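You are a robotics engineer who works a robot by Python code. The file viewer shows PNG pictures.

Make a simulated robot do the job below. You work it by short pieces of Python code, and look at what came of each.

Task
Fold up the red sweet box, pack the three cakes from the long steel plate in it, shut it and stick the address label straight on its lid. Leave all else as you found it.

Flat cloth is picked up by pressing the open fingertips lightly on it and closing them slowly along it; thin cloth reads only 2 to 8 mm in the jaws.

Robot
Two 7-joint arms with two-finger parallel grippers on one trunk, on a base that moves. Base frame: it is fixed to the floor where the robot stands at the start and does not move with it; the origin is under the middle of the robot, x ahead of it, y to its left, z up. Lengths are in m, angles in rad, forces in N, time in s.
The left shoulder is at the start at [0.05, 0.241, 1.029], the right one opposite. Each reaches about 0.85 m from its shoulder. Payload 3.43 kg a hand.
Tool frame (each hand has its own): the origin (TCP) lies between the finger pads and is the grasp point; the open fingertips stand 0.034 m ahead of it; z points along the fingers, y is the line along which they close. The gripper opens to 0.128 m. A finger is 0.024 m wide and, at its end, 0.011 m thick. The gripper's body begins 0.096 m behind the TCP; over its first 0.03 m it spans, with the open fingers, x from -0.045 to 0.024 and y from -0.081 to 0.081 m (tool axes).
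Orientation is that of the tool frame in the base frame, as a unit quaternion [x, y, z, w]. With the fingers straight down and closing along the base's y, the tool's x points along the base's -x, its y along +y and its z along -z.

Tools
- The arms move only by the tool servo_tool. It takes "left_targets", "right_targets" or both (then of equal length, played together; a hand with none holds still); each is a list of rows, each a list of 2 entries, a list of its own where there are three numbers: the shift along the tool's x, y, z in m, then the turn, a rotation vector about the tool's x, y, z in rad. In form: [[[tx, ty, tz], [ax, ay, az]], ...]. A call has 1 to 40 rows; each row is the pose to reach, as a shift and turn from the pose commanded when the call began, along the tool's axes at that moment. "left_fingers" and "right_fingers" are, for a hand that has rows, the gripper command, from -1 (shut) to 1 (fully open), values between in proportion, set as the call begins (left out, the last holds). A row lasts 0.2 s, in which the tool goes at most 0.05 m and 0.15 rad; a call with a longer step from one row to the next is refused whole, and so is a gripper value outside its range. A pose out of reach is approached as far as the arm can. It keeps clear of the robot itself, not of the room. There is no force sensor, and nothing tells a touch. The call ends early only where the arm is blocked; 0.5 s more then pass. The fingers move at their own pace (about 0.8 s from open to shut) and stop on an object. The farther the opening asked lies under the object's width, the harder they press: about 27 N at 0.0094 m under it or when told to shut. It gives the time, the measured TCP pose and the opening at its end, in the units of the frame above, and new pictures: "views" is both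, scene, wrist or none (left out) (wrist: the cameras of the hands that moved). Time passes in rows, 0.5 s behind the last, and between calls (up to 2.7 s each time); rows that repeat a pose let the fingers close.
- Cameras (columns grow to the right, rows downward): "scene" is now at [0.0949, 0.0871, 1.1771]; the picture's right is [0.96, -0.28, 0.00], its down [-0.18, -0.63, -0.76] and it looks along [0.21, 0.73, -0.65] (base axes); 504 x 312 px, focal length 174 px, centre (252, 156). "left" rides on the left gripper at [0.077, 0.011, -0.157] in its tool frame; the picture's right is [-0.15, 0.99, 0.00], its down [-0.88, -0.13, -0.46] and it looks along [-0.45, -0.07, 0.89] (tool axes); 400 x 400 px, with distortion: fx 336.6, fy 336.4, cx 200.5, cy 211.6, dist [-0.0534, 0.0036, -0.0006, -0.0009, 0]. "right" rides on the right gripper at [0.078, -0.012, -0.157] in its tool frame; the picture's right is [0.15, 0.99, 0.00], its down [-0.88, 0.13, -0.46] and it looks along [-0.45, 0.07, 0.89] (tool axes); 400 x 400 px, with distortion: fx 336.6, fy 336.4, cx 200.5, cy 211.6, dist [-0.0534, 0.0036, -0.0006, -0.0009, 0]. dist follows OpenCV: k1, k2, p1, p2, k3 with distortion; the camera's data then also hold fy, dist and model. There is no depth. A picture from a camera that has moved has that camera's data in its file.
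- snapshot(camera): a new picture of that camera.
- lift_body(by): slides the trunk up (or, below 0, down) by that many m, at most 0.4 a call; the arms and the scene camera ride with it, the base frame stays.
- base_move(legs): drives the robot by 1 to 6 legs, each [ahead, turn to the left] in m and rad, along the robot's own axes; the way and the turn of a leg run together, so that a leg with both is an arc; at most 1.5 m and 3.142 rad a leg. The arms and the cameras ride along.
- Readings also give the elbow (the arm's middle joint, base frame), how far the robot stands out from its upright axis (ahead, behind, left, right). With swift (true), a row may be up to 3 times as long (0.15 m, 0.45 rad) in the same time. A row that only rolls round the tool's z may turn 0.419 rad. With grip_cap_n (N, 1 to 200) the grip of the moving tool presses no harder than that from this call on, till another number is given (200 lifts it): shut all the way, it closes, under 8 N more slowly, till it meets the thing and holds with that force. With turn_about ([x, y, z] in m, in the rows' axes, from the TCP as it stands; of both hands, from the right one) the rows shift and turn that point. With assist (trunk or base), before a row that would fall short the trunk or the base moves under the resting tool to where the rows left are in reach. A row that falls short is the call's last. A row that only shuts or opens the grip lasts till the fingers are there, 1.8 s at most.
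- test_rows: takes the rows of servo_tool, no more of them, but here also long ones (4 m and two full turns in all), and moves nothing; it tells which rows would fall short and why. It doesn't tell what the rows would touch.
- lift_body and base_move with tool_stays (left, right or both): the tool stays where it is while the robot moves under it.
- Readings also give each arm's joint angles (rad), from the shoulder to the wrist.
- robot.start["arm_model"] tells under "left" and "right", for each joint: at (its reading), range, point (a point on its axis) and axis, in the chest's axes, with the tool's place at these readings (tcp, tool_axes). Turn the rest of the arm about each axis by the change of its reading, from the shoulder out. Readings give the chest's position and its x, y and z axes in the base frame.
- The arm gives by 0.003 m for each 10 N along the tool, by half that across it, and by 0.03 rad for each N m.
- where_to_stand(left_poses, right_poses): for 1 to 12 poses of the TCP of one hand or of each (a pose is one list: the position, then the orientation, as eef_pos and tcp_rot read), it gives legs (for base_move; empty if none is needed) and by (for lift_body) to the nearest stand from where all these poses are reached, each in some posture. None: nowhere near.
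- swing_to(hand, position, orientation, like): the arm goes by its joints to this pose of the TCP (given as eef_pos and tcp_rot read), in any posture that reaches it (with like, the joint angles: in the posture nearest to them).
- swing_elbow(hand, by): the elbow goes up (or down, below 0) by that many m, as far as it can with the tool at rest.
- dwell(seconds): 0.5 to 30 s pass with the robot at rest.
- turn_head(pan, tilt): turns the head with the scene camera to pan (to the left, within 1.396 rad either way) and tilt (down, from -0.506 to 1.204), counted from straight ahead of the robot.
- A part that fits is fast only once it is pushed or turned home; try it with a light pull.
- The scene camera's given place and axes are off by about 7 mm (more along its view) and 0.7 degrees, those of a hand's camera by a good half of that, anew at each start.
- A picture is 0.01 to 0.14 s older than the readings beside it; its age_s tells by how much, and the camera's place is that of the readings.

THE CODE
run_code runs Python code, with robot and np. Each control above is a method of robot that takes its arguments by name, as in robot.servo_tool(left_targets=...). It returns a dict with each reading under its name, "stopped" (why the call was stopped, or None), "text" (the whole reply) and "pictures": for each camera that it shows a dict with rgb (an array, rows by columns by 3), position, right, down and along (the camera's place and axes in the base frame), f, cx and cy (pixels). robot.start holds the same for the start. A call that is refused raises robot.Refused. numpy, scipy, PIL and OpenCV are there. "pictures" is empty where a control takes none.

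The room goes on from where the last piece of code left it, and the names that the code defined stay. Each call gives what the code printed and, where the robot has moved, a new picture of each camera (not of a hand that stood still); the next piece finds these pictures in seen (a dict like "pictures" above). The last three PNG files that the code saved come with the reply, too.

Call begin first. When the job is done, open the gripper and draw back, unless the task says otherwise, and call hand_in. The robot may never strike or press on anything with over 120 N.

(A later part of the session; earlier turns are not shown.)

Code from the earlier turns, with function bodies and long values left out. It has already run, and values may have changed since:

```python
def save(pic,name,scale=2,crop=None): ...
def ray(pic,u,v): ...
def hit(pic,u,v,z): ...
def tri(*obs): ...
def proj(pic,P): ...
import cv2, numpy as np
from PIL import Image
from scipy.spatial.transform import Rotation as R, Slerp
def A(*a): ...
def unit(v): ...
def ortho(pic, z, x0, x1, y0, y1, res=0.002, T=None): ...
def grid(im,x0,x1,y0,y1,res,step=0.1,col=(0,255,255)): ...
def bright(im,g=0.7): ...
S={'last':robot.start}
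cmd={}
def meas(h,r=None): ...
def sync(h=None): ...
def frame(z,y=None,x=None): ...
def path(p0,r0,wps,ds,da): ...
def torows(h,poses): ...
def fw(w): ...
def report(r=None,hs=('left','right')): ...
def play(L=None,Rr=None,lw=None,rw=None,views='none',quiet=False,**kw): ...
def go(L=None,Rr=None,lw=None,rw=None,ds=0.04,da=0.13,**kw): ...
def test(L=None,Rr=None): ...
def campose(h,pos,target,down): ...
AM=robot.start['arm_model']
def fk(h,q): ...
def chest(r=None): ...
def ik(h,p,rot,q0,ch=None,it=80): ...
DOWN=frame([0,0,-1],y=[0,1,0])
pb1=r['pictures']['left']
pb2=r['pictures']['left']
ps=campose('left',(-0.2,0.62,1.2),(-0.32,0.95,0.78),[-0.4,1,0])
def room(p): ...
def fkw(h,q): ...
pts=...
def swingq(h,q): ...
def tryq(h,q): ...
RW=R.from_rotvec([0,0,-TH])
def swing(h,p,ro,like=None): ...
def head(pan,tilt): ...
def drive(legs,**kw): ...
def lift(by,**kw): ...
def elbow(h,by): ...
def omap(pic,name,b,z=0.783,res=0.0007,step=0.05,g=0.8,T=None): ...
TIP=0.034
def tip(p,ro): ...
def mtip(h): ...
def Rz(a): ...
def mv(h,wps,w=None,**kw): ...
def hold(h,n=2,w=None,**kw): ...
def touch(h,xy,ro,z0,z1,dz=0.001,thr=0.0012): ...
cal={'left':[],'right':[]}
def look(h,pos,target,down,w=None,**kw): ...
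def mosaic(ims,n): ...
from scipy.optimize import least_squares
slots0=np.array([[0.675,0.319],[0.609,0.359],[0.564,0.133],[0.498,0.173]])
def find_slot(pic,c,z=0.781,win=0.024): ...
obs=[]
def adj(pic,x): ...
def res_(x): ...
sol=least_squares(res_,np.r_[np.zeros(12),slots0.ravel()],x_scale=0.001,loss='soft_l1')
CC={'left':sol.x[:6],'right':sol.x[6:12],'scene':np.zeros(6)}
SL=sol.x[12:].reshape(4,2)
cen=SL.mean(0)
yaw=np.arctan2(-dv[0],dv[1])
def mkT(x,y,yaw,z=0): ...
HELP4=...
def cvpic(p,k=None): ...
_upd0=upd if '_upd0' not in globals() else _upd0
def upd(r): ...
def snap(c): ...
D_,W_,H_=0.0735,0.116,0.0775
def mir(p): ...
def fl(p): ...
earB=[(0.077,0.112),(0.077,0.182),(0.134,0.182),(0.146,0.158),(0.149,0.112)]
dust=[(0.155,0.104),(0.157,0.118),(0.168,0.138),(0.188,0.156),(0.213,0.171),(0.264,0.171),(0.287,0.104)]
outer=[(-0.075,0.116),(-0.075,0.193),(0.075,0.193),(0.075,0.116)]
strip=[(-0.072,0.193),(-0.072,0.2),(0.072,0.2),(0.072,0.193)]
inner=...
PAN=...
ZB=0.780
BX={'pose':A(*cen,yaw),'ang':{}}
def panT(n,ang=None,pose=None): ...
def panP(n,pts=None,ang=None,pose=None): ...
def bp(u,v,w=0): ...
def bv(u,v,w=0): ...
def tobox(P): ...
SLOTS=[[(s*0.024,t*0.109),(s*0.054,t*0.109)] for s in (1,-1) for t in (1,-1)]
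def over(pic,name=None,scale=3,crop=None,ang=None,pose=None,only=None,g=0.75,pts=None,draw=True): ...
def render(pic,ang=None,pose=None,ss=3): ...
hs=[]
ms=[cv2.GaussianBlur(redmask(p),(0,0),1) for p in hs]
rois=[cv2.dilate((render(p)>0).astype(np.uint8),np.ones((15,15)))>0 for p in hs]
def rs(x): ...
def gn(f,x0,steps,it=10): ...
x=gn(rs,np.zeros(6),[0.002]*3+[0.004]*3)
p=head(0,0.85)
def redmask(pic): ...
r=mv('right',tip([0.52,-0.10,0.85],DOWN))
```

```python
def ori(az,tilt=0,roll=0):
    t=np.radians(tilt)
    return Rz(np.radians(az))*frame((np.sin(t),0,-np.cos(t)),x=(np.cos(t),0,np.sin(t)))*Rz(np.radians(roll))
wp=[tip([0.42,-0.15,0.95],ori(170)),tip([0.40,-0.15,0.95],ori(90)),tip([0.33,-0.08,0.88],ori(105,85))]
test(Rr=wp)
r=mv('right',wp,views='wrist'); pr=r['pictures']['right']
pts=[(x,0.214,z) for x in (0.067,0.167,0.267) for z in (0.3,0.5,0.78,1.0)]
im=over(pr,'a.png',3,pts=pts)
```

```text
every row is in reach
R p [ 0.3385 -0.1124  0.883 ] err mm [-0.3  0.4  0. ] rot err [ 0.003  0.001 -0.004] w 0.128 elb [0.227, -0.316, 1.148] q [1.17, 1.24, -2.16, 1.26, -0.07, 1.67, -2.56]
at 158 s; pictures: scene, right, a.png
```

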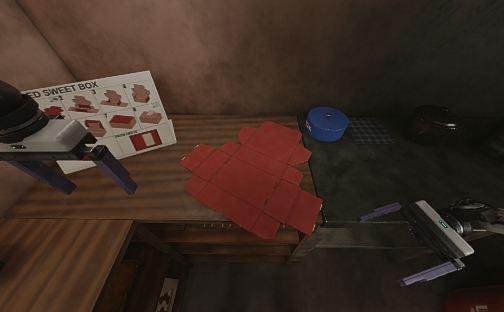

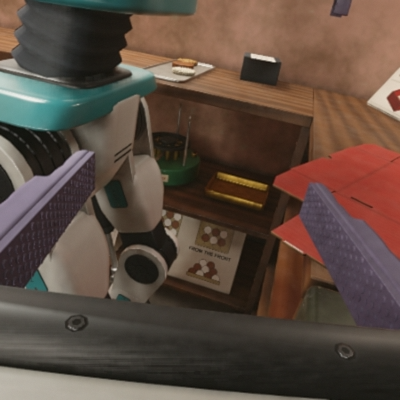

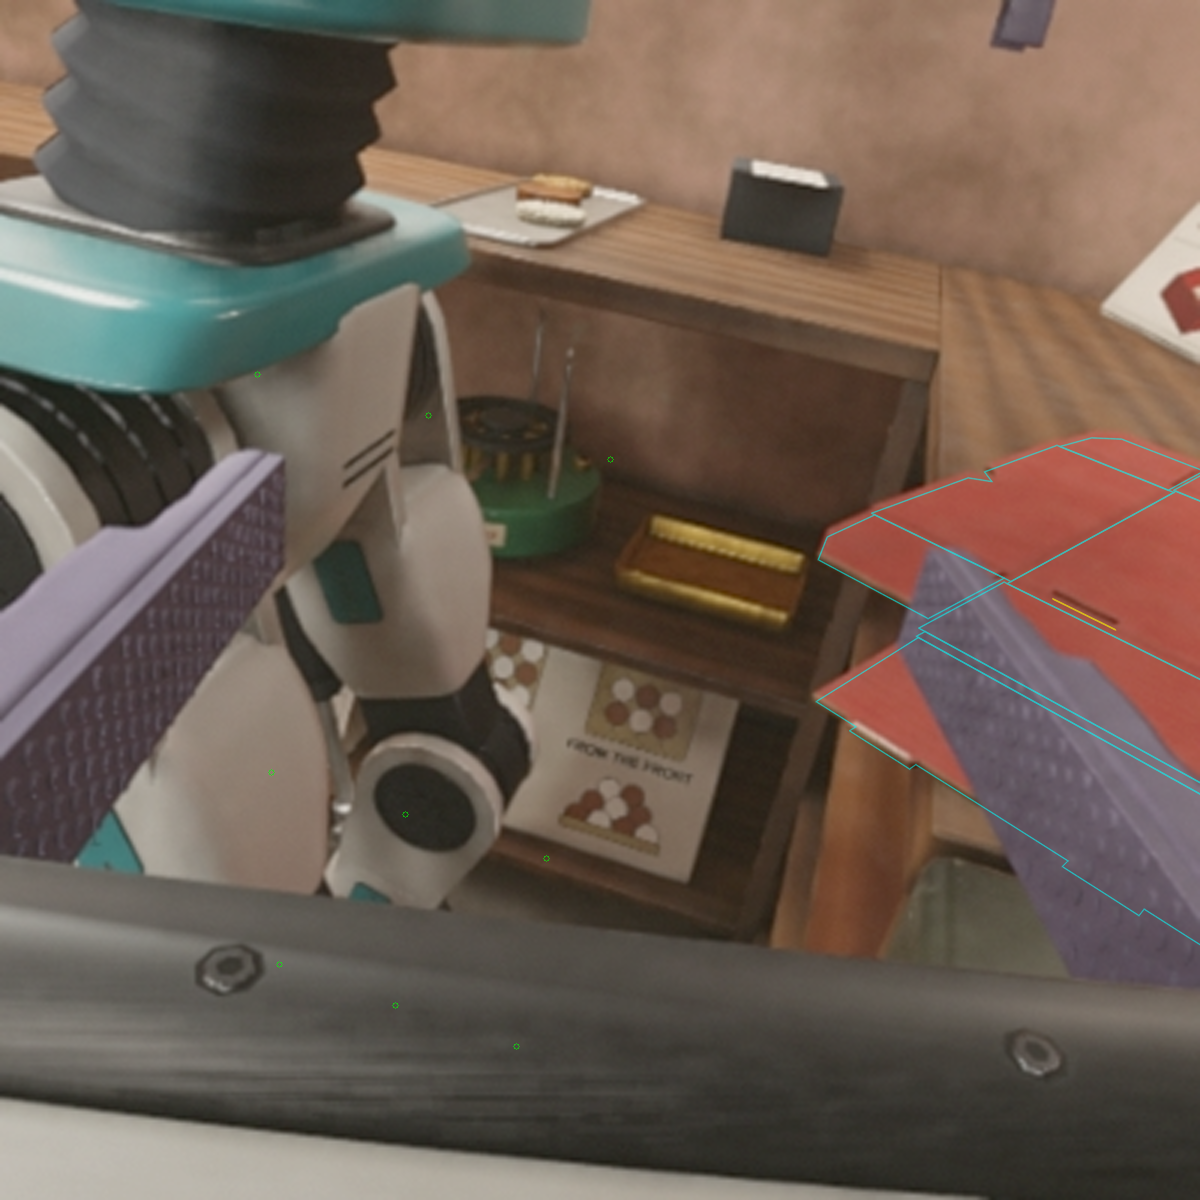

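```python
def raw(c): return cvpic(robot.snapshot(camera=c)['pictures'][c])
ex={'left':[],'right':[]}
for wp in ([tip([0.47,0.08,0.88],ori(65,70))],[tip([0.52,0.2,0.90],ori(40,40))],[tip([0.52,0.22,0.93],ori(0,5))]):
    mv('right',wp,quiet=True); hold('right',1,quiet=True); ex['right'].append(raw('right'))
mv('right',tip([0.42,-0.12,0.98],ori(60,20)))
mv('left',tip([0.45,0.45,0.98],ori(-90,10)))
for wp in ([tip([0.52,0.42,0.88],ori(-70,65))],[tip([0.52,0.28,0.90],ori(-35,40))],[tip([0.52,0.26,0.93],ori(0,5))]):
    mv('left',wp,quiet=True); hold('left',1,quiet=True); ex['left'].append(raw('left'))
obs=[]
for h,pics in (('left',cal['left']+[pb1,pb2]+ex['left']),('right',cal['right']+ex['right'])):
    for p in pics:
        for k,c in enumerate(SL):
            f=find_slot(p,c,win=0.028) or find_slot(p,c,win=0.02)
            if f is not None: obs.append((h,p,k,f[0])); print(h[0],k,((f[1][:2]-c)*1000).round(1),end=' | ')
        print()
def res_(x):
    c={'left':x[:6],'right':x[6:12]}; P=np.c_[x[12:20].reshape(4,2),np.full(4,x[20])]
    e=[(proj(adj(p,c[h]),P[k])[0,:2]-uv)/0.8 for h,p,k,uv in obs]
    return np.r_[np.concatenate(e),x[:12]/np.tile([0.003,0.003,0.004,0.006,0.006,0.006],2),(x[20]-0.7805)/0.001]
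sol=least_squares(res_,np.r_[np.zeros(12),slots0.ravel(),0.7805],x_scale=0.001,loss='soft_l1')
print(sol.x[:6],sol.x[6:12],sol.x[12:20].reshape(4,2),sol.x[20],np.std(sol.fun))
Image.fromarray(mosaic([over(adj(p,sol.x[:6]),None,1.3) for p in ex['left']]+[over(adj(p,sol.x[6:12]),None,1.3) for p in ex['right']],3)).save('a.png')
```

```text
L p [0.4209 0.5536 1.0313] err mm [ 0.1  0.3 -0.7] rot err [ 0.     0.002 -0.   ] w 0.1277 elb [0.198, 0.754, 1.223] q [1.8, 1.34, -1.6, 2.14, -1.42, 1.7, -2.34]
R p [ 0.4385 -0.0485  1.    ] err mm [ 24.3  81.6 -11.9] rot err [-0.033  0.053 -0.247] w 0.128 elb [0.198, -0.325, 1.176] q [1.08, 1.36, -0.95, 2.3, 1.58, -1.45, -3.02]
['right hand out of reach, approached as far as the arm can: row 8 (row 8: joint 7 at its end (1 is at the shoulder); short by 0.014 m and 0.035 rad)']
Traceback (most recent call last):
  File "code32", line 6, in <module>
    mv('right',tip([0.42,-0.12,0.98],ori(60,20)))
    ~~^^^^^^^^^^^^^^^^^^^^^^^^^^^^^^^^^^^^^^^^^^^
  File "code25", line 8, in mv
    return go(L=wps,lw=w,**kw) if h=='left' else go(Rr=wps,rw=w,**kw)
                                                 ~~^^^^^^^^^^^^^^^^^^
RuntimeError: stopped: None
at 167 s; pictures: scene, right
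```

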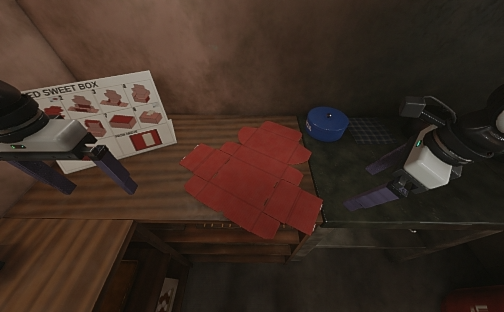

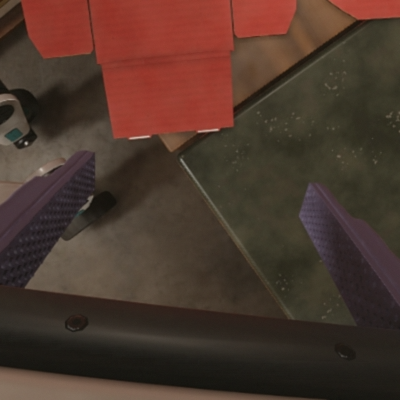

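```python
p,ro=cmd['right']
mv('right',(p+A(0.03,0.03,0.06),Rz(-0.3)*ro))
tp=tip([0.50,-0.05,1.05],ori(45,40))
q,e,_=ik('right',*tp,[1.5,1.2,-1.7,2.0,-1.5,1.0,0]); print(q,e)
r=swing('right',*tp,like=q)
```

```text
R p [ 0.4693 -0.0166  1.0609] err mm [0.8 1.9 0.9] rot err [-0.001  0.003  0.002] w 0.128 elb [0.275, -0.291, 1.17] q [1.27, 1.1, -0.91, 2.22, 1.56, -1.71, -2.56]
[ 1.7219  1.6142 -1.5111  2.2448 -1.3439  1.0476 -0.1529] 7.688266170992191e-05
R p [ 0.4849 -0.0653  1.0769] err mm [0. 0. 0.] rot err [0. 0. 0.] w 0.128 elb [0.133, -0.333, 1.206] q [1.59, 1.61, -1.39, 2.24, -1.34, 1.03, -0.17]
at 173 s; pictures: scene, right
```

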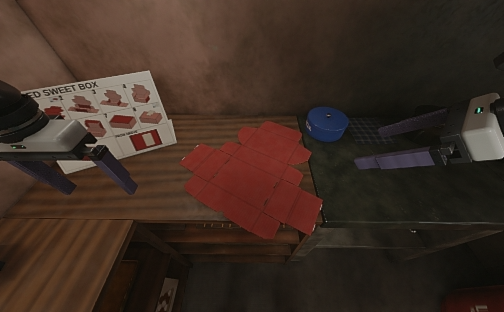

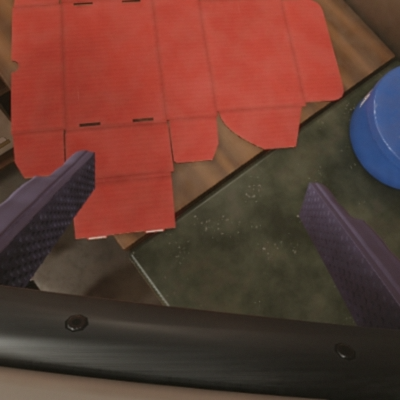

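```python
def sim(h,wps,q0=None,start=None,ch=None,verbose=True):
    if isinstance(wps,tuple): wps=[wps]
    q=np.array(S['last'][h+'_joint angles'] if q0 is None else q0); p0,r0=start or cmd[h]; rg=np.array(AM[h]['range'])
    for w_ in wps:
        worst=0;m6=9
        for p,ro in path(p0,r0,[w_],0.02,0.08):
            q,e,pts=ik(h,p,ro,q,ch); worst=max(worst,e); m6=min(m6,abs(q[5]))
        p0,r0=p,ro
        if verbose: print('  sim',h[0],q.round(2),'err %.4f min|q6| %.2f'%(worst,m6),'elb',pts[3].round(2),'wr',pts[5].round(2))
    return q
ex['right'].append(raw('right'))
wps=[tip([0.45,0.45,0.98],ori(-95,10)),tip([0.52,0.42,0.88],ori(-80,60)),tip([0.52,0.30,0.90],ori(-50,30)),tip([0.52,0.26,0.93],ori(0,0))]
sim('left',wps)
for i,wp in enumerate(wps):
    mv('left',wp); hold('left',1,quiet=True)
    if i: ex['left'].append(raw('left'))
obs=[]
for h,pics in (('left',cal['left']+[pb1,pb2]+ex['left']),('right',cal['right']+ex['right'])):
    for p in pics:
        for k,c in enumerate(SL):
            f=find_slot(p,c,win=0.028) or find_slot(p,c,win=0.02)
            if f is not None: obs.append((h,p,k,f[0])); print(h[0],k,((f[1][:2]-c)*1000).round(1),end=' | ')
        print()
def res_(x):
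    c={'left':x[:6],'right':x[6:12]}; P=np.c_[x[12:20].reshape(4,2),np.full(4,x[20])]
    e=[(proj(adj(p,c[h]),P[k])[0,:2]-uv)/0.8 for h,p,k,uv in obs]
    return np.r_[np.concatenate(e),x[:12]/np.tile([0.003,0.003,0.004,0.006,0.006,0.006],2),(x[20]-0.7805)/0.001]
sol=least_squares(res_,np.r_[np.zeros(12),slots0.ravel(),0.7805],x_scale=0.001,loss='soft_l1')
print(sol.x[:6],sol.x[6:12],sol.x[12:20].reshape(4,2),sol.x[20],np.std(sol.fun))
Image.fromarray(mosaic([over(adj(p,sol.x[:6]),None,1.3) for p in ex['left']]+[over(adj(p,sol.x[6:12]),None,1.3) for p in ex['right'][:3]],3)).save('a.png')
```

```text
sim l [ 1.8   1.12 -1.68  2.08 -1.33  1.47 -0.71] err 0.0002 min|q6| 1.47 elb [0.26 0.73 1.23] wr [0.45 0.5  1.25]
  sim l [ 1.15  1.22 -1.64  1.61 -0.49  0.85 -1.74] err 0.0000 min|q6| 0.85 elb [0.23 0.74 1.15] wr [0.48 0.65 1.01]
  sim l [ 1.76  0.8  -2.04  2.14 -1.94  0.76  0.61] err 0.0001 min|q6| 0.47 elb [0.34 0.67 1.24] wr [0.43 0.4  1.13]
  sim l [ 1.82  0.29 -1.89  1.62 -1.34  1.32  1.25] err 0.0000 min|q6| 0.82 elb [0.41 0.53 1.27] wr [0.52 0.26 1.2 ]
L p [0.4485 0.4573 1.0135] err mm [-2.   1.5  0. ] rot err [-0.001  0.001  0.001] w 0.1277 elb [0.266, 0.728, 1.226] q [1.73, 1.12, -1.61, 2.08, -1.35, 1.5, -0.7]
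L p [0.5146 0.4505 0.8974] err mm [-0.3  1.5  0.4] rot err [-0.004 -0.004 -0.001] w 0.1277 elb [0.225, 0.744, 1.148] q [1.12, 1.22, -1.6, 1.6, -0.5, 0.87, -1.74]
L p [0.5078 0.3128 0.9318] err mm [-1.3 -0.2  2.4] rot err [ 0.003 -0.002  0.001] w 0.1277 elb [0.335, 0.674, 1.229] q [1.7, 0.82, -1.97, 2.14, -1.96, 0.81, 0.58]
L p [0.5206 0.2614 0.9626] err mm [ 0.6  1.4 -1.4] rot err [ 0.001 -0.006  0.001] w 0.1277 elb [0.41, 0.536, 1.259] q [1.76, 0.31, -1.83, 1.62, -1.4, 1.37, 1.26]
l 0 [-0.8 -3.6] | l 2 [ 0.8 -0.8] | l 3 [ 1.2 -1. ] | 
l 0 [-0.6 -4.5] | l 2 [ 1.3 -1.8] | l 3 [ 1.9 -2.2] | 
l 0 [-0.  -2.1] | l 1 [ 0.2 -3.2] | l 2 [ 1.6 -0.6] | l 3 [ 1.8 -0.9] | 
l 0 [ 1.5 -0.4] | l 1 [ 1.8 -1.7] | l 2 [2.9 2. ] | 
l 0 [ 0.7 -2.9] | l 1 [ 0.4 -3.9] | l 2 [ 1.4 -2. ] | l 3 [ 2.  -2.3] | 
l 0 [ 1.5 -4.3] | l 2 [ 2.1 -3.2] | 
l 0 [-0.6 -1.9] | l 1 [-0.7 -3.1] | l 2 [0.5 1.4] | l 3 [1.2 1.1] | 
l 0 [-0.4 -0.5] | l 2 [1.3 1.8] | l 3 [1.6 1.5] | 
l 1 [-2.3 -0.3] | l 2 [-1.3  3.4] | l 3 [-21.8 -20.3] | 
r 0 [0.6 0.8] | r 1 [-0.7  0.5] | r 2 [-0.1 -1.7] | r 3 [-1.8 -1. ] | 
r 0 [3.1 2.3] | r 1 [2.2 1.8] | r 3 [ 1.5 -0.4] | 
r 1 [1.1 1.6] | r 2 [ 1.3 -1. ] | r 3 [ 0.1 -0.9] | 
r 0 [4.1 1.8] | r 1 [3.2 0.6] | r 2 [ 2.5 -1. ] | r 3 [ 1.4 -0.5] | 
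r 0 [1.5 0.6] | r 1 [ 0.3 -0.2] | r 2 [ 0.3 -2. ] | r 3 [-0.9 -1.4] | 
r 2 [-0.8 -3.3] | r 3 [-2.4 -2.4] | 
r 2 [ 1.8 -2.7] | r 3 [ 1.4 -3. ] | 
[ 0.0003  0.0025 -0.0073  0.0041  0.0025  0.0003] [ 0.0014 -0.0003  0.0004  0.0004 -0.0064 -0.0009] [[0.6753 0.3208]
 [0.6078 0.3615]
 [0.5637 0.133 ]
 [0.4964 0.1725]] 0.7827238858624329 3.1918025016722202
at 183 s; pictures: scene, left, a.png
```

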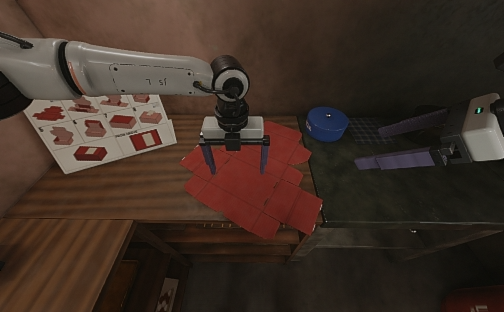

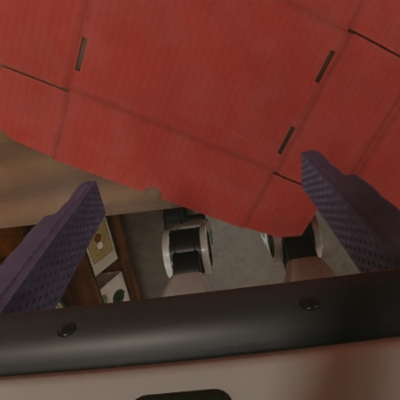

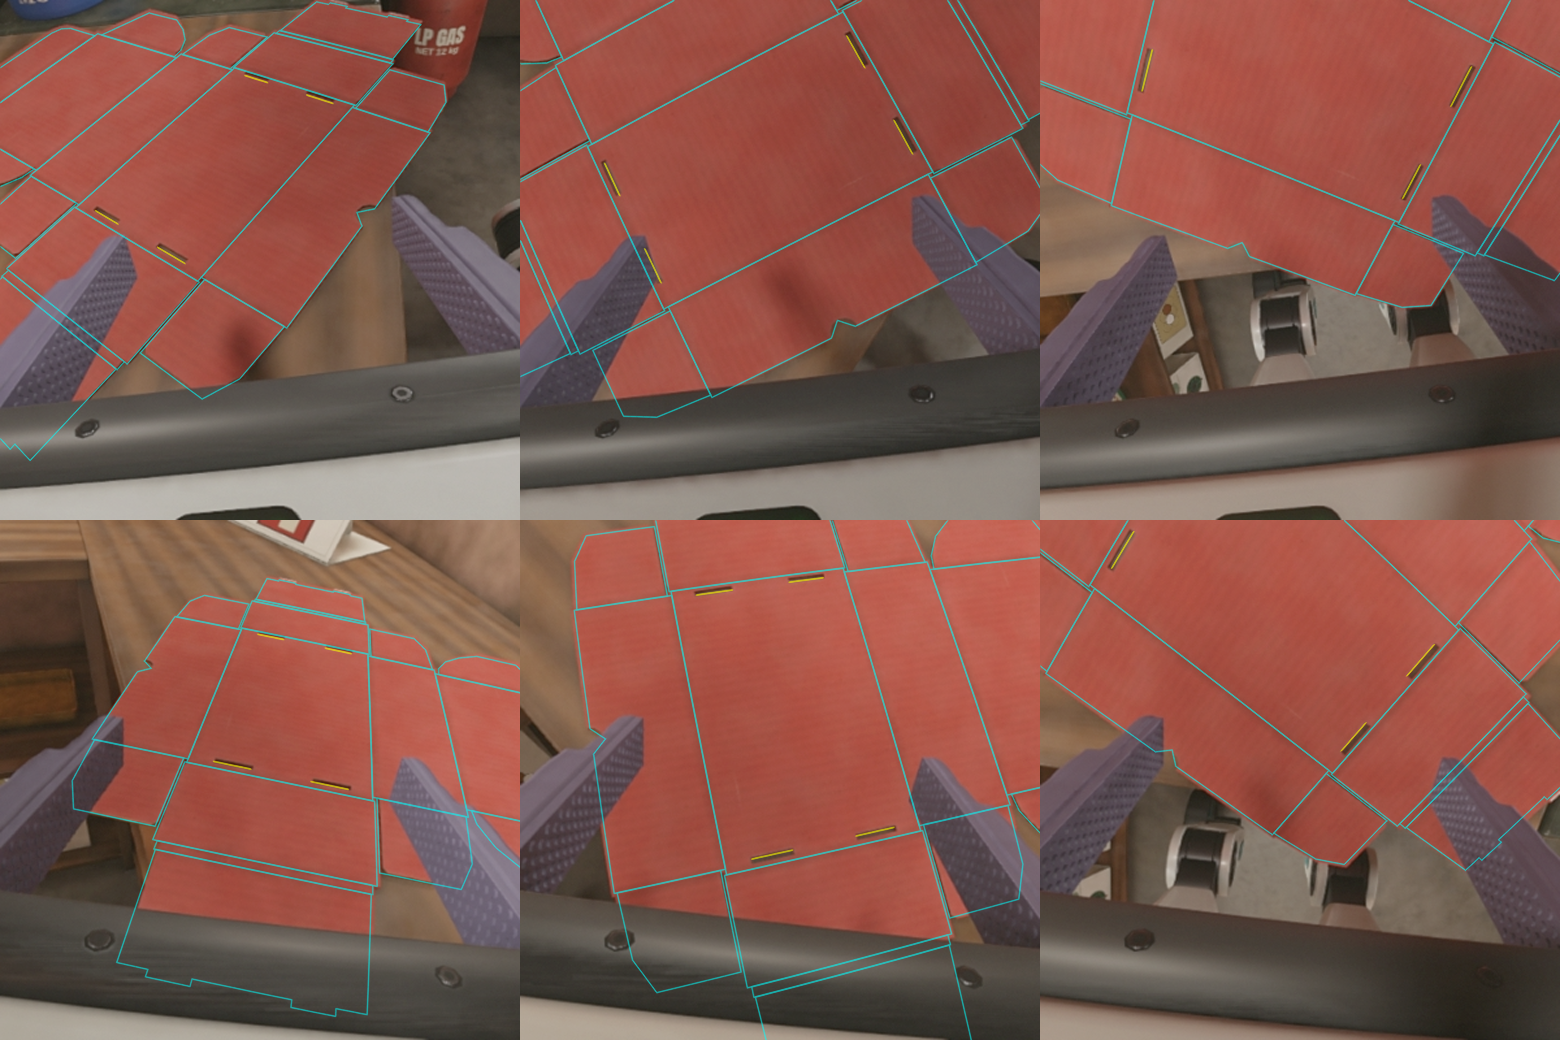

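```python
CC['left']=sol.x[:6]; CC['right']=sol.x[6:12]; ZB=0.7818
SL=sol.x[12:20].reshape(4,2); cen=SL.mean(0); dv=SL[:2].mean(0)-SL[2:].mean(0); yaw=np.arctan2(-dv[0],dv[1]); BX['pose']=A(*cen,yaw); POSE0=BX['pose'].copy(); print(POSE0)
o=ori(np.degrees(yaw))
mv('left',tip([*cen,0.80],o),w=0.085)
m=touch('left',cen,o,0.787,0.775,dz=0.0015,thr=0.0018)
zc=cmd['left'][0][2]-TIP; print(zc)
r=mv('left',tip([cen[0]-0.074,cen[1]+0.035,zc],o),ds=0.008)
BX['pose']=A(cen[0]-0.074,cen[1]+0.035,yaw)
over(snap('scene'),'a.png',5,(150,100,345,280))
```

```text
[ 0.5858  0.2469 -0.5346]
L p [0.5853 0.2492 0.8348] err mm [-0.5  2.2  0.8] rot err [ 0.006 -0.006 -0.006] w 0.0851 elb [0.423, 0.482, 1.172] q [1.48, 0.13, -1.9, 1.17, -1.52, 1.23, 0.5]
start [0.5852 0.2496 0.7878] 0.0008017003570748304
0.7855 [0.5864 0.249  0.7859] 0.4
0.7840 [0.5865 0.2486 0.7837] -0.3
0.7825 [0.5871 0.2486 0.7828] 0.3
0.7810 [0.5871 0.2486 0.7826] 1.6
0.7795 [0.5871 0.2485 0.7824] 2.9
0.7795000000000003
L p [0.5137 0.2828 0.8173] err mm [1.9 0.9 3.8] rot err [-0.008 -0.011 -0.002] w 0.0852 elb [0.413, 0.54, 1.179] q [1.51, 0.32, -1.98, 1.58, -1.65, 1.13, 0.75]
at 191 s; pictures: scene, left, a.png
```

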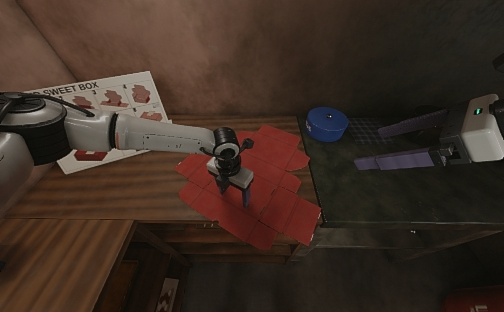

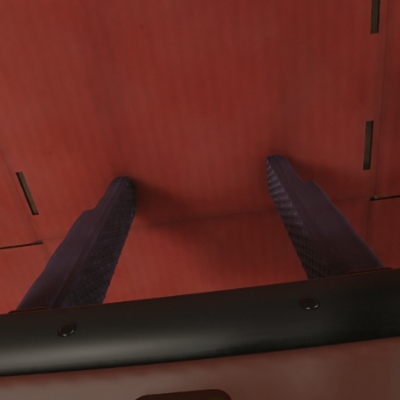

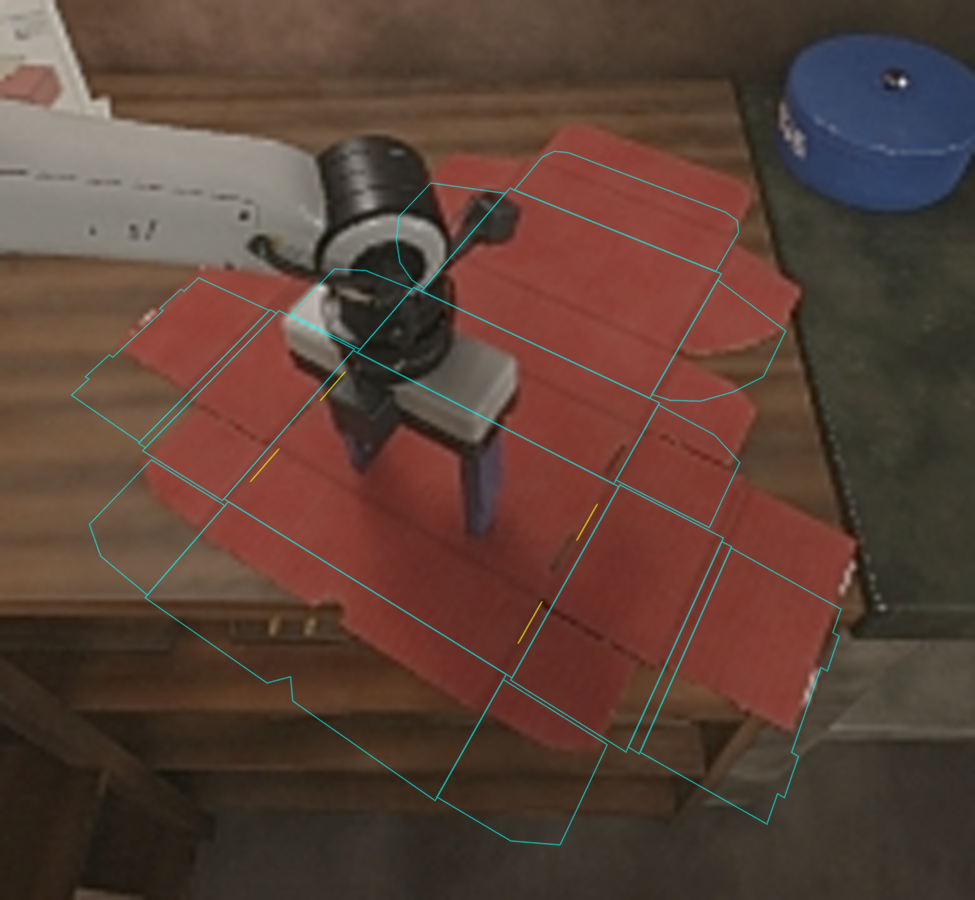

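```python
HELP5=r'''
def validmask(pic):
    im=cv2.GaussianBlur(pic['rgb'],(0,0),0.7).astype(float)+2
    v=(im[...,0]>1.3*im[...,2])&(im[...,0]>1.15*im[...,1])
    return cv2.erode(v.astype(np.uint8),np.ones((3,3)))>0
def fit(pics,keys=('x','y','yaw'),it=12,tie=None,sig=(3,1),prior=0.3):
    ms=[redmask(p) for p in pics]; vs=[validmask(p) for p in pics]
    def unpack(x):
        pose=BX['pose'].copy(); ang=dict(BX['ang'])
        for k,v in zip(keys,x):
            if k in ('x','y','yaw'): pose[('x','y','yaw').index(k)]=v
            else: ang[k]=v
        return pose,ang
    x0=np.array([BX['pose'][('x','y','yaw').index(k)] if k in ('x','y','yaw') else BX['ang'].get(k,0.) for k in keys],float)
    st=np.array([0.002 if k in 'xy' else 0.01 if k=='yaw' else 1.5 for k in keys]); x=x0.copy()
    for sg in sig:
        pose,ang=unpack(x)
        rois=[(cv2.dilate((render(p,ang,pose)>0).astype(np.uint8),np.ones((int(6*sg+5),)*2))>0)&v for p,v in zip(pics,vs)]
        def f(x):
            pose,ang=unpack(x)
            return np.r_[np.concatenate([cv2.GaussianBlur((render(p,ang,pose,2)-m)*o,(0,0),sg)[o] for p,m,o in zip(pics,ms,rois)]),(x-x0)/st*prior*0.1]
        x=gn(f,x,st,it)
    BX['pose'],BX['ang']=unpack(x); print('fit',BX['pose'],{k:round(float(v),1) for k,v in BX['ang'].items()},'res',round(float((f(x)**2).sum()),1))
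def shot(name='a.png',cams=('scene','left','right'),crop=(150,70,360,280),draw=True,only=None):
    P={c:snap(c) for c in cams}; S['P']=P
    show(P,name,crop,draw,only); return P
def show(P,name='a.png',crop=(150,70,360,280),draw=True,only=None):
    ims=[over(p,None,800/(crop[3]-crop[1]),crop,draw=draw,only=only) if c=='scene' else over(p,None,2,draw=draw,only=only) for c,p in P.items()]
    ims=[cv2.resize(i,(int(i.shape[1]*800/i.shape[0]),800)) for i in ims]
    if len(ims)==3:
        Image.fromarray(np.hstack(ims[:1])).save(name); Image.fromarray(np.hstack(ims[1:])).save('w_'+name)
    else: Image.fromarray(np.hstack(ims)).save(name)
'''
open('help5.py','w').write(HELP5); exec(HELP5)
BX['pose']=A(0.56,0.26,yaw)
P=shot(); fit([P['scene'],P['right']]); show(P); print(tobox(mtip('left')))
```

```text
fit [ 0.5578  0.2583 -0.5339] {} res 890.6
[-0.0499 -0.0014  0.0015]
at 191 s; pictures: a.png, w_a.png
```

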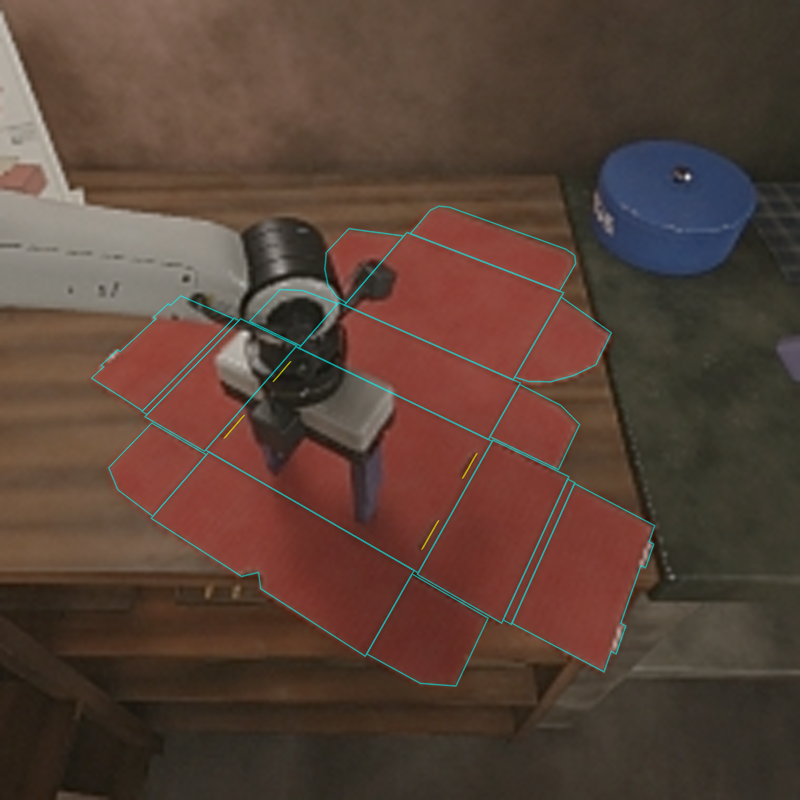

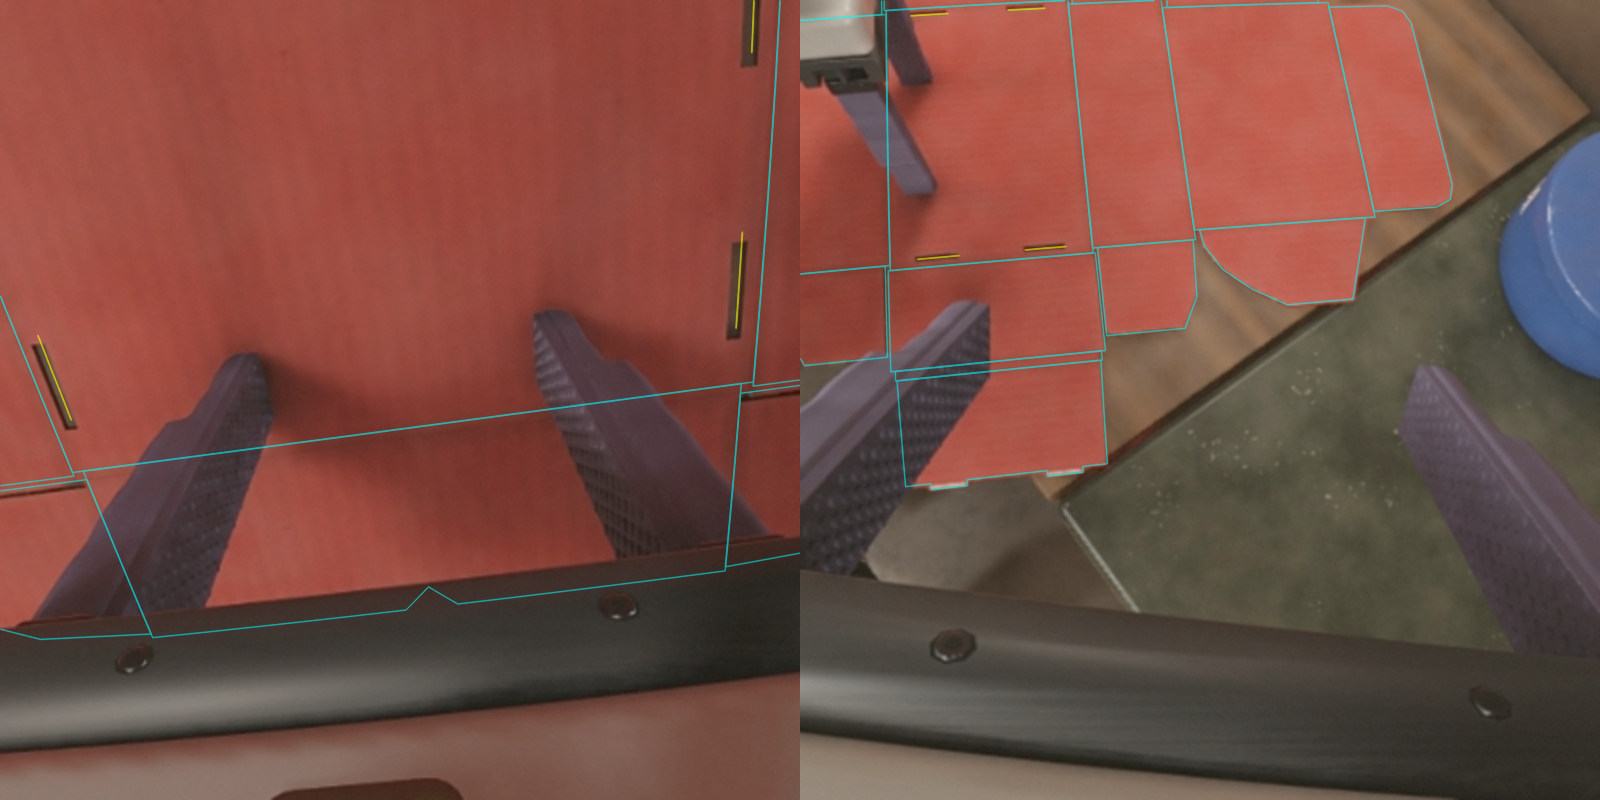

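```python
BX['pose']=A(0.5565,0.2588,-0.534)
p,ro=cmd['left']; mv('left',(p+A(0,0,0.06),ro),quiet=True)
mv('left',tip([0.5,0.42,0.95],ori(-60,15)),w=0)
drive([[-0.10,0]])
def bori(az,tilt=0,roll=0): return ori(np.degrees(BX['pose'][2])+az,tilt,roll)
ZTOP=0.7826
def presspose(u,v,ro,dz=0.0,w=0.0):
    # lowest tip corner at top of board + dz
    xs=ro.apply([1,0,0]); ys=ro.apply([0,1,0]); low=0.012*abs(xs[2])+(w/2+0.011)*abs(ys[2])
    P=bp(u,v); P[2]=ZTOP+low+dz; return tip(P,ro)
oR=bori(90,30)
wr=[presspose(0.035,-0.065,oR,0.08),presspose(0.035,-0.065,oR,0.008)]
sim('right',wr)
mv('right',wr,w=0.04)
def press(h,u,v,ro,w=0,start=0.004,thr=0.0018,lim=-0.008):
    dz=start; mv(h,presspose(u,v,ro,dz,w),quiet=True,ds=0.02); prev=meas(h)[0][2]; e0=max(0,min(0.001,prev-cmd[h][0][2])); log=[]
    while dz>lim:
        dz-=0.0015; mv(h,presspose(u,v,ro,dz,w),quiet=True); e=meas(h)[0][2]-cmd[h][0][2]; log.append((round(dz*1000,1),round(float(e*1000),1)))
        if e-e0>thr: break
    print('press',h,log)
press('right',0.035,-0.065,oR)
oL=bori(0,45)
def frontpose(th,rho=0.06,v=-0.085,ro=None,du=0):
    ro=ro or oL; t=np.radians(th)
    c=bp(-D_-rho*np.cos(t)-0.0015*np.sin(t)+du,v,rho*np.sin(t)-0.0015*np.cos(t))
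    return tip(c-ro.apply([0.012,0,0]),ro)
a=frontpose(-35,du=-0.05)
wl=[(a[0]+A(0,0.03,0.12),oL),a]
sim('left',wl+[frontpose(t) for t in (-35,0,45,90,125)]); test(L=wl+[frontpose(t) for t in (-35,0,45,90,125)])
print(a)
head(0,0.8); P=shot(cams=('scene','right'))
```

```text
L p [0.4951 0.4283 0.9839] err mm [-0.5  0.7  1.1] rot err [ 0.002 -0.005 -0.003] w 0.0 elb [0.279, 0.717, 1.244] q [1.83, 1.04, -1.86, 2.06, -1.48, 1.19, -0.08]
base [-0.034  0.213  0.013] None
  sim r [ 1.37  0.52 -1.6   1.45 -1.67  0.9  -0.11] err 0.0000 min|q6| 0.90 elb [ 0.3  -0.16  1.15] wr [0.48 0.07 1.1 ]
  sim r [ 1.25  0.47 -1.64  1.33 -1.72  0.78 -0.17] err 0.0000 min|q6| 0.78 elb [ 0.29 -0.15  1.12] wr [0.48 0.07 1.03]
R p [0.5429 0.1722 0.825 ] err mm [-1.9  1.8 -1. ] rot err [-0.002 -0.001  0.004] w 0.0405 elb [0.291, -0.145, 1.112] q [1.24, 0.47, -1.63, 1.33, -1.72, 0.79, -0.18]
press right [(2.5, 1.4), (1.0, 1.8), (-0.5, 0.9), (-2.0, 1.9), (-3.5, 4.5)]
  sim l [-0.09  0.57 -0.51  2.45 -2.84  1.26  0.28] err 0.0113 min|q6| 0.90 elb [0.02 0.63 0.95] wr [0.2  0.42 1.05]
  sim l [-0.51 -0.38 -0.01  2.09 -2.84  0.99 -0.93] err 0.0288 min|q6| 0.99 elb [-0.11  0.34  0.95] wr [0.19 0.39 0.92]
  sim l [-0.36 -0.38 -0.01  1.95 -2.84  0.98 -0.9 ] err 0.0277 min|q6| 0.98 elb [-0.07  0.34  0.93] wr [0.23 0.37 0.91]
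  sim l [-0.4  -0.38 -0.02  2.09 -2.84  1.08 -0.88] err 0.0325 min|q6| 1.03 elb [-0.08  0.34  0.93] wr [0.22 0.39 0.94]
  sim l [-0.33 -0.38 -0.03  2.16 -2.84  1.21 -0.83] err 0.0464 min|q6| 1.12 elb [-0.06  0.34  0.93] wr [0.24 0.39 0.98]
  sim l [-0.18 -0.38 -0.03  2.07 -2.84  1.25 -0.78] err 0.0602 min|q6| 1.22 elb [-0.01  0.34  0.92] wr [0.28 0.38 0.99]
  sim l [-0.09 -0.38 -0.03  1.92 -2.84  1.19 -0.77] err 0.0647 min|q6| 1.19 elb [0.01 0.34 0.92] wr [0.31 0.37 0.97]
left hand would fall short: row 1, 2, 3, 4, 5, 6, 7 (row 1: joint 5 at its end (1 is at the shoulder); short by 0.015 m and 0.07 rad; another posture of the arm reaches the last pose; with assist the robot looks for a place from which the rows are in reach)
(array([0.3374, 0.2896, 0.7617]), Rotation.from_matrix(array([[ 0.6087, -0.509 ,  0.6087],
                            [-0.3599, -0.8608, -0.3599],
                            [ 0.7071,  0.    , -0.7071]])))
at 201 s; pictures: scene, right, left, a.png
```

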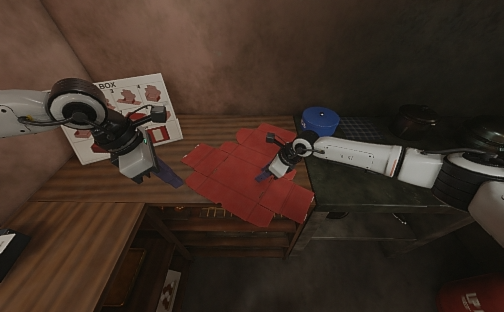

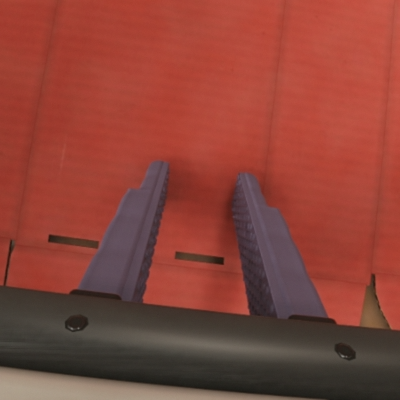

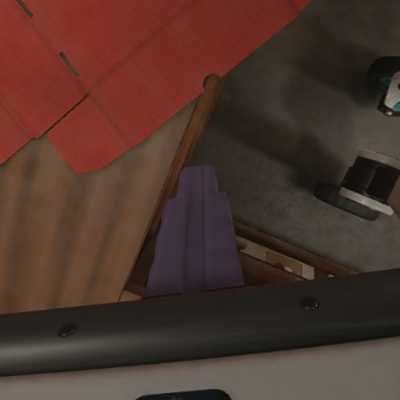

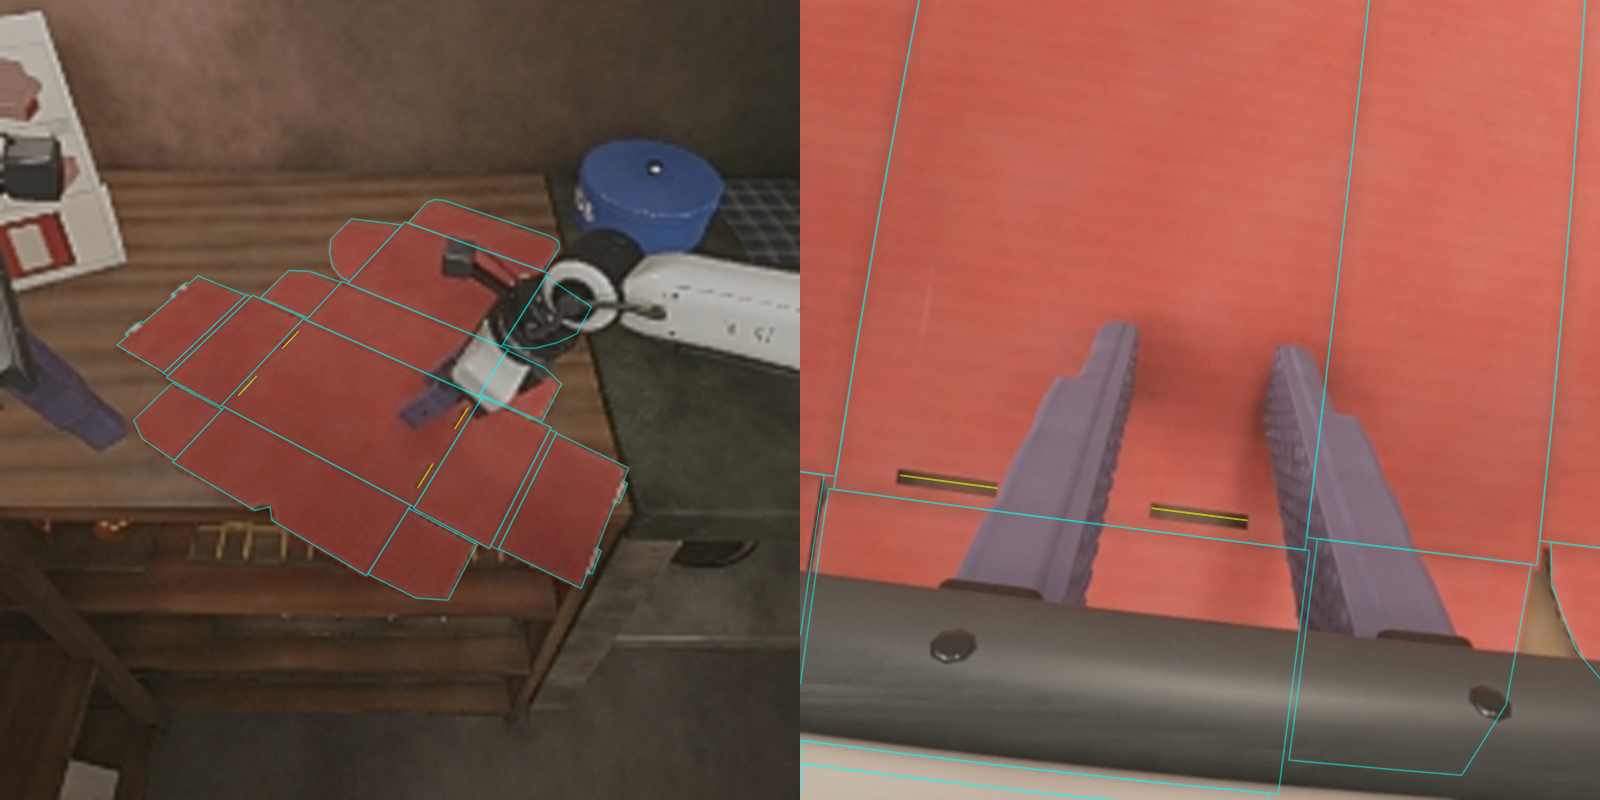

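```python
def ikn(h,p,rot,q0,ch=None,eh=None,it=60):
    # IK with the elbow pulled toward height eh and joints away from limits
    c,Cm=ch or chest(); rg=np.array(AM[h]['range']); q=np.array(q0,float)
    for k in range(it):
        q,e,pts=ik(h,p,rot,q,ch,it=15)
        pp,RR,pl,axs=fk(h,q); J=np.r_[np.cross(axs,pp-pl).T,axs.T]; n=np.linalg.svd(J)[2][-1]
        dz=np.r_[np.cross(axs[:3],pl[3]-pl[:3])[:,2],0,0,0,0]@n
        s=np.clip((eh-pts[3][2])*dz/(dz*dz+1e-3),-0.15,0.15)
        if abs(s)<0.005: break
        q=np.clip(q+s*n,rg[:,0]+0.02,rg[:,1]-0.02)
    return ik(h,p,rot,q,ch)
c,Cm=chest()
for dzc in (-0.1,-0.16):
    ch=(c+A(0,0,dzc),Cm); print(dzc)
    for eh in (1.0,1.1):
        q,e,pts=ikn('left',*wl[0],[1.5,1.3,-1.7,2.0,-1.5,1.0,0],ch,eh); print(q.round(2),e,pts[3])
        sim('left',[a]+[frontpose(t) for t in (0,90,125)],q0=q,start=wl[0],ch=ch)
```

```text
-0.1
[ 0.15  0.11 -0.33  2.49 -2.84  1.84  0.01] 0.03580969190506591 [0.0807 0.4842 0.8037]
  sim l [-0.01  0.66 -0.63  2.38 -2.84  1.25  0.45] err 0.0521 min|q6| 1.25 elb [0.08 0.68 0.9 ] wr [0.21 0.41 0.93]
  sim l [ 1.12  0.74 -1.7   2.34 -2.84  1.19  1.27] err 0.0302 min|q6| 1.19 elb [0.23 0.65 1.  ] wr [0.23 0.35 0.97]
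  sim l [ 1.28  0.63 -1.58  2.24 -2.59  1.22  1.2 ] err 0.0000 min|q6| 1.20 elb [0.27 0.63 1.03] wr [0.28 0.33 1.02]
  sim l [ 1.28  0.56 -1.59  2.1  -2.58  1.16  1.16] err 0.0000 min|q6| 1.16 elb [0.28 0.61 1.03] wr [0.31 0.31 1.01]
[ 1.26  0.94 -1.52  2.49 -2.49  1.2   1.11] 0.03589417360537995 [0.2046 0.6964 1.0468]
  sim l [-0.01  0.66 -0.63  2.38 -2.84  1.25  0.45] err 0.0521 min|q6| 1.25 elb [0.08 0.68 0.9 ] wr [0.21 0.41 0.93]
  sim l [ 1.12  0.74 -1.7   2.34 -2.84  1.19  1.27] err 0.0302 min|q6| 1.19 elb [0.23 0.65 1.  ] wr [0.23 0.35 0.97]
  sim l [ 1.28  0.63 -1.58  2.24 -2.59  1.22  1.2 ] err 0.0000 min|q6| 1.20 elb [0.27 0.63 1.03] wr [0.28 0.33 1.02]
  sim l [ 1.28  0.56 -1.59  2.1  -2.58  1.16  1.16] err 0.0000 min|q6| 1.16 elb [0.28 0.61 1.03] wr [0.31 0.31 1.01]
-0.16
[ 0.59  0.34 -0.47  2.49 -2.47  1.99  0.48] 0.04072348588892604 [0.1947 0.5545 0.8116]
  sim l [ 1.04  0.83 -1.61  2.49 -2.84  1.28  1.22] err 0.0400 min|q6| 1.28 elb [0.21 0.67 0.93] wr [0.2  0.37 0.93]
  sim l [ 1.15  0.75 -1.53  2.44 -2.68  1.32  1.19] err 0.0000 min|q6| 1.30 elb [0.23 0.66 0.95] wr [0.23 0.36 0.96]
  sim l [ 1.31  0.62 -1.4   2.28 -2.41  1.35  1.11] err 0.0000 min|q6| 1.32 elb [0.27 0.62 0.98] wr [0.28 0.33 1.02]
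  sim l [ 1.31  0.55 -1.42  2.14 -2.43  1.29  1.07] err 0.0000 min|q6| 1.29 elb [0.28 0.6  0.98] wr [0.31 0.31 1.01]
[ 1.48  0.92 -1.41  2.49 -2.14  1.28  1.08] 0.040780805429193434 [0.2177 0.6927 1.0326]
  sim l [ 1.04  0.83 -1.61  2.49 -2.84  1.28  1.22] err 0.0401 min|q6| 1.28 elb [0.21 0.67 0.93] wr [0.2  0.37 0.93]
  sim l [ 1.15  0.75 -1.53  2.44 -2.68  1.32  1.19] err 0.0000 min|q6| 1.30 elb [0.23 0.66 0.95] wr [0.23 0.36 0.96]
  sim l [ 1.32  0.62 -1.4   2.28 -2.41  1.35  1.11] err 0.0000 min|q6| 1.32 elb [0.27 0.62 0.98] wr [0.28 0.33 1.02]
  sim l [ 1.31  0.55 -1.42  2.14 -2.43  1.29  1.07] err 0.0000 min|q6| 1.29 elb [0.28 0.6  0.98] wr [0.31 0.31 1.01]
at 201 s; pictures: none, as the robot has not moved
```

```python
def corners(ro,w=0.0): return ro.apply([[sx*0.0115,sy*(w/2+0.0095),0] for sx in (1,-1) for sy in (1,-1)])
def contact(P,n,ro,w=0.0,soft=0.004):
    C=corners(ro,w); d=C@np.array(n); k=np.exp(-(d-d.min())/soft); c=(C*k[:,None]).sum(0)/k.sum()
    c=c+np.array(n)*(d.min()-c@np.array(n))
    return tip(np.array(P)-c,ro)
def pushpose(n,pt,ang,ro,side=-1,gap=0.0,w=0.0):
    # fingertip touching panel n at flat coords pt; side -1: the face that lay on the table
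    a=dict(BX['ang']); a.update(ang); T=panT(n,a); nv=T[:3,2]*side
    return contact(panP(n,[pt],a)[0]+nv*(0.0015+gap),nv,ro,w)
oL=bori(-35,50)
def frontpose(th,rho=0.06,v=-0.085,gap=0): return pushpose('F',(-D_-rho,v),{'F':th},oL,gap=gap)
a=frontpose(-35); a0=(a[0]+bv(-0.05,0,0),oL); wl=[(a0[0]+A(0,0.03,0.12),oL),a0]
for dx,dzc in ((0,-0.1),(-0.05,-0.1),(-0.05,-0.15)):
    ch=(c+A(dx,0,dzc),Cm); print(dx,dzc)
    q,e,pts=ikn('left',*wl[0],[1.5,1.3,-1.7,2.0,-1.5,1.0,0],ch,1.1); print(q.round(2),e,pts[3])
    sim('left',[a0]+[frontpose(t) for t in (0,90,125)],q0=q,start=wl[0],ch=ch)
    print(ik('right',*cmd['right'],S['last']['right_joint angles'],ch)[:2])
```

```text
0 -0.1
[ 1.56  1.25 -1.86  2.32 -1.66  0.49 -0.14] 2.0872135231724583e-07 [0.1285 0.7462 1.0998]
  sim l [ 1.19  1.05 -1.86  2.13 -2.25  0.3   0.19] err 0.0000 min|q6| 0.30 elb [0.17 0.72 1.04] wr [0.28 0.47 0.91]
  sim l [ 1.31  0.98 -1.85  2.11 -2.12  0.36  0.19] err 0.0000 min|q6| 0.33 elb [0.2  0.7  1.05] wr [0.31 0.45 0.95]
  sim l [ 1.49  0.86 -1.82  2.05 -1.88  0.46  0.14] err 0.0000 min|q6| 0.38 elb [0.23 0.68 1.08] wr [0.35 0.42 1.01]
  sim l [ 1.5   0.73 -1.81  1.9  -1.78  0.45  0.08] err 0.0000 min|q6| 0.45 elb [0.26 0.65 1.08] wr [0.39 0.39 1.01]
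(array([ 1.3913,  0.5287, -1.5812,  1.4613, -1.6613,  0.9328, -0.105 ]), np.float64(2.200189987219595e-06))
-0.05 -0.1
[ 1.56  1.15 -1.83  2.14 -1.48  0.5  -0.31] 8.01188921322928e-06 [0.1087 0.7325 1.0999]
  sim l [ 1.31  0.95 -1.92  1.96 -1.87  0.25 -0.11] err 0.0000 min|q6| 0.25 elb [0.15 0.7  1.05] wr [0.28 0.47 0.91]
  sim l [ 1.39  0.89 -1.89  1.93 -1.77  0.32 -0.11] err 0.0000 min|q6| 0.27 elb [0.17 0.69 1.06] wr [0.31 0.45 0.95]
  sim l [ 1.51  0.77 -1.81  1.85 -1.58  0.44 -0.14] err 0.0000 min|q6| 0.34 elb [0.2  0.66 1.09] wr [0.35 0.42 1.01]
  sim l [ 1.49  0.65 -1.78  1.69 -1.49  0.46 -0.23] err 0.0000 min|q6| 0.44 elb [0.22 0.63 1.08] wr [0.39 0.39 1.01]
(array([ 1.3885,  0.4089, -1.5464,  1.1785, -1.5541,  0.9585, -0.3074]), np.float64(5.366954688150971e-06))
-0.05 -0.15
[ 1.93  1.13 -2.08  2.17 -1.28  0.49 -0.34] 1.0130594854348777e-05 [0.1061 0.7305 1.0999]
  sim l [ 1.67  0.93 -2.2   2.06 -1.84  0.18  0.05] err 0.0002 min|q6| 0.18 elb [0.16 0.7  1.06] wr [0.28 0.47 0.91]
  sim l [ 1.77  0.84 -2.21  2.01 -1.62  0.2  -0.04] err 0.0001 min|q6| 0.19 elb [0.18 0.68 1.09] wr [0.31 0.45 0.95]
  sim l [ 1.82  0.74 -2.05  1.89 -1.33  0.36 -0.19] err 0.0000 min|q6| 0.23 elb [0.2  0.65 1.11] wr [0.35 0.42 1.01]
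  sim l [ 1.76  0.63 -1.98  1.73 -1.25  0.4  -0.27] err 0.0000 min|q6| 0.37 elb [0.22 0.63 1.1 ] wr [0.39 0.39 1.01]
(array([ 1.4679,  0.4251, -1.5185,  1.2167, -1.5255,  1.0403, -0.2749]), np.float64(1.6720792679493875e-05))
at 201 s; pictures: none, as the robot has not moved
```

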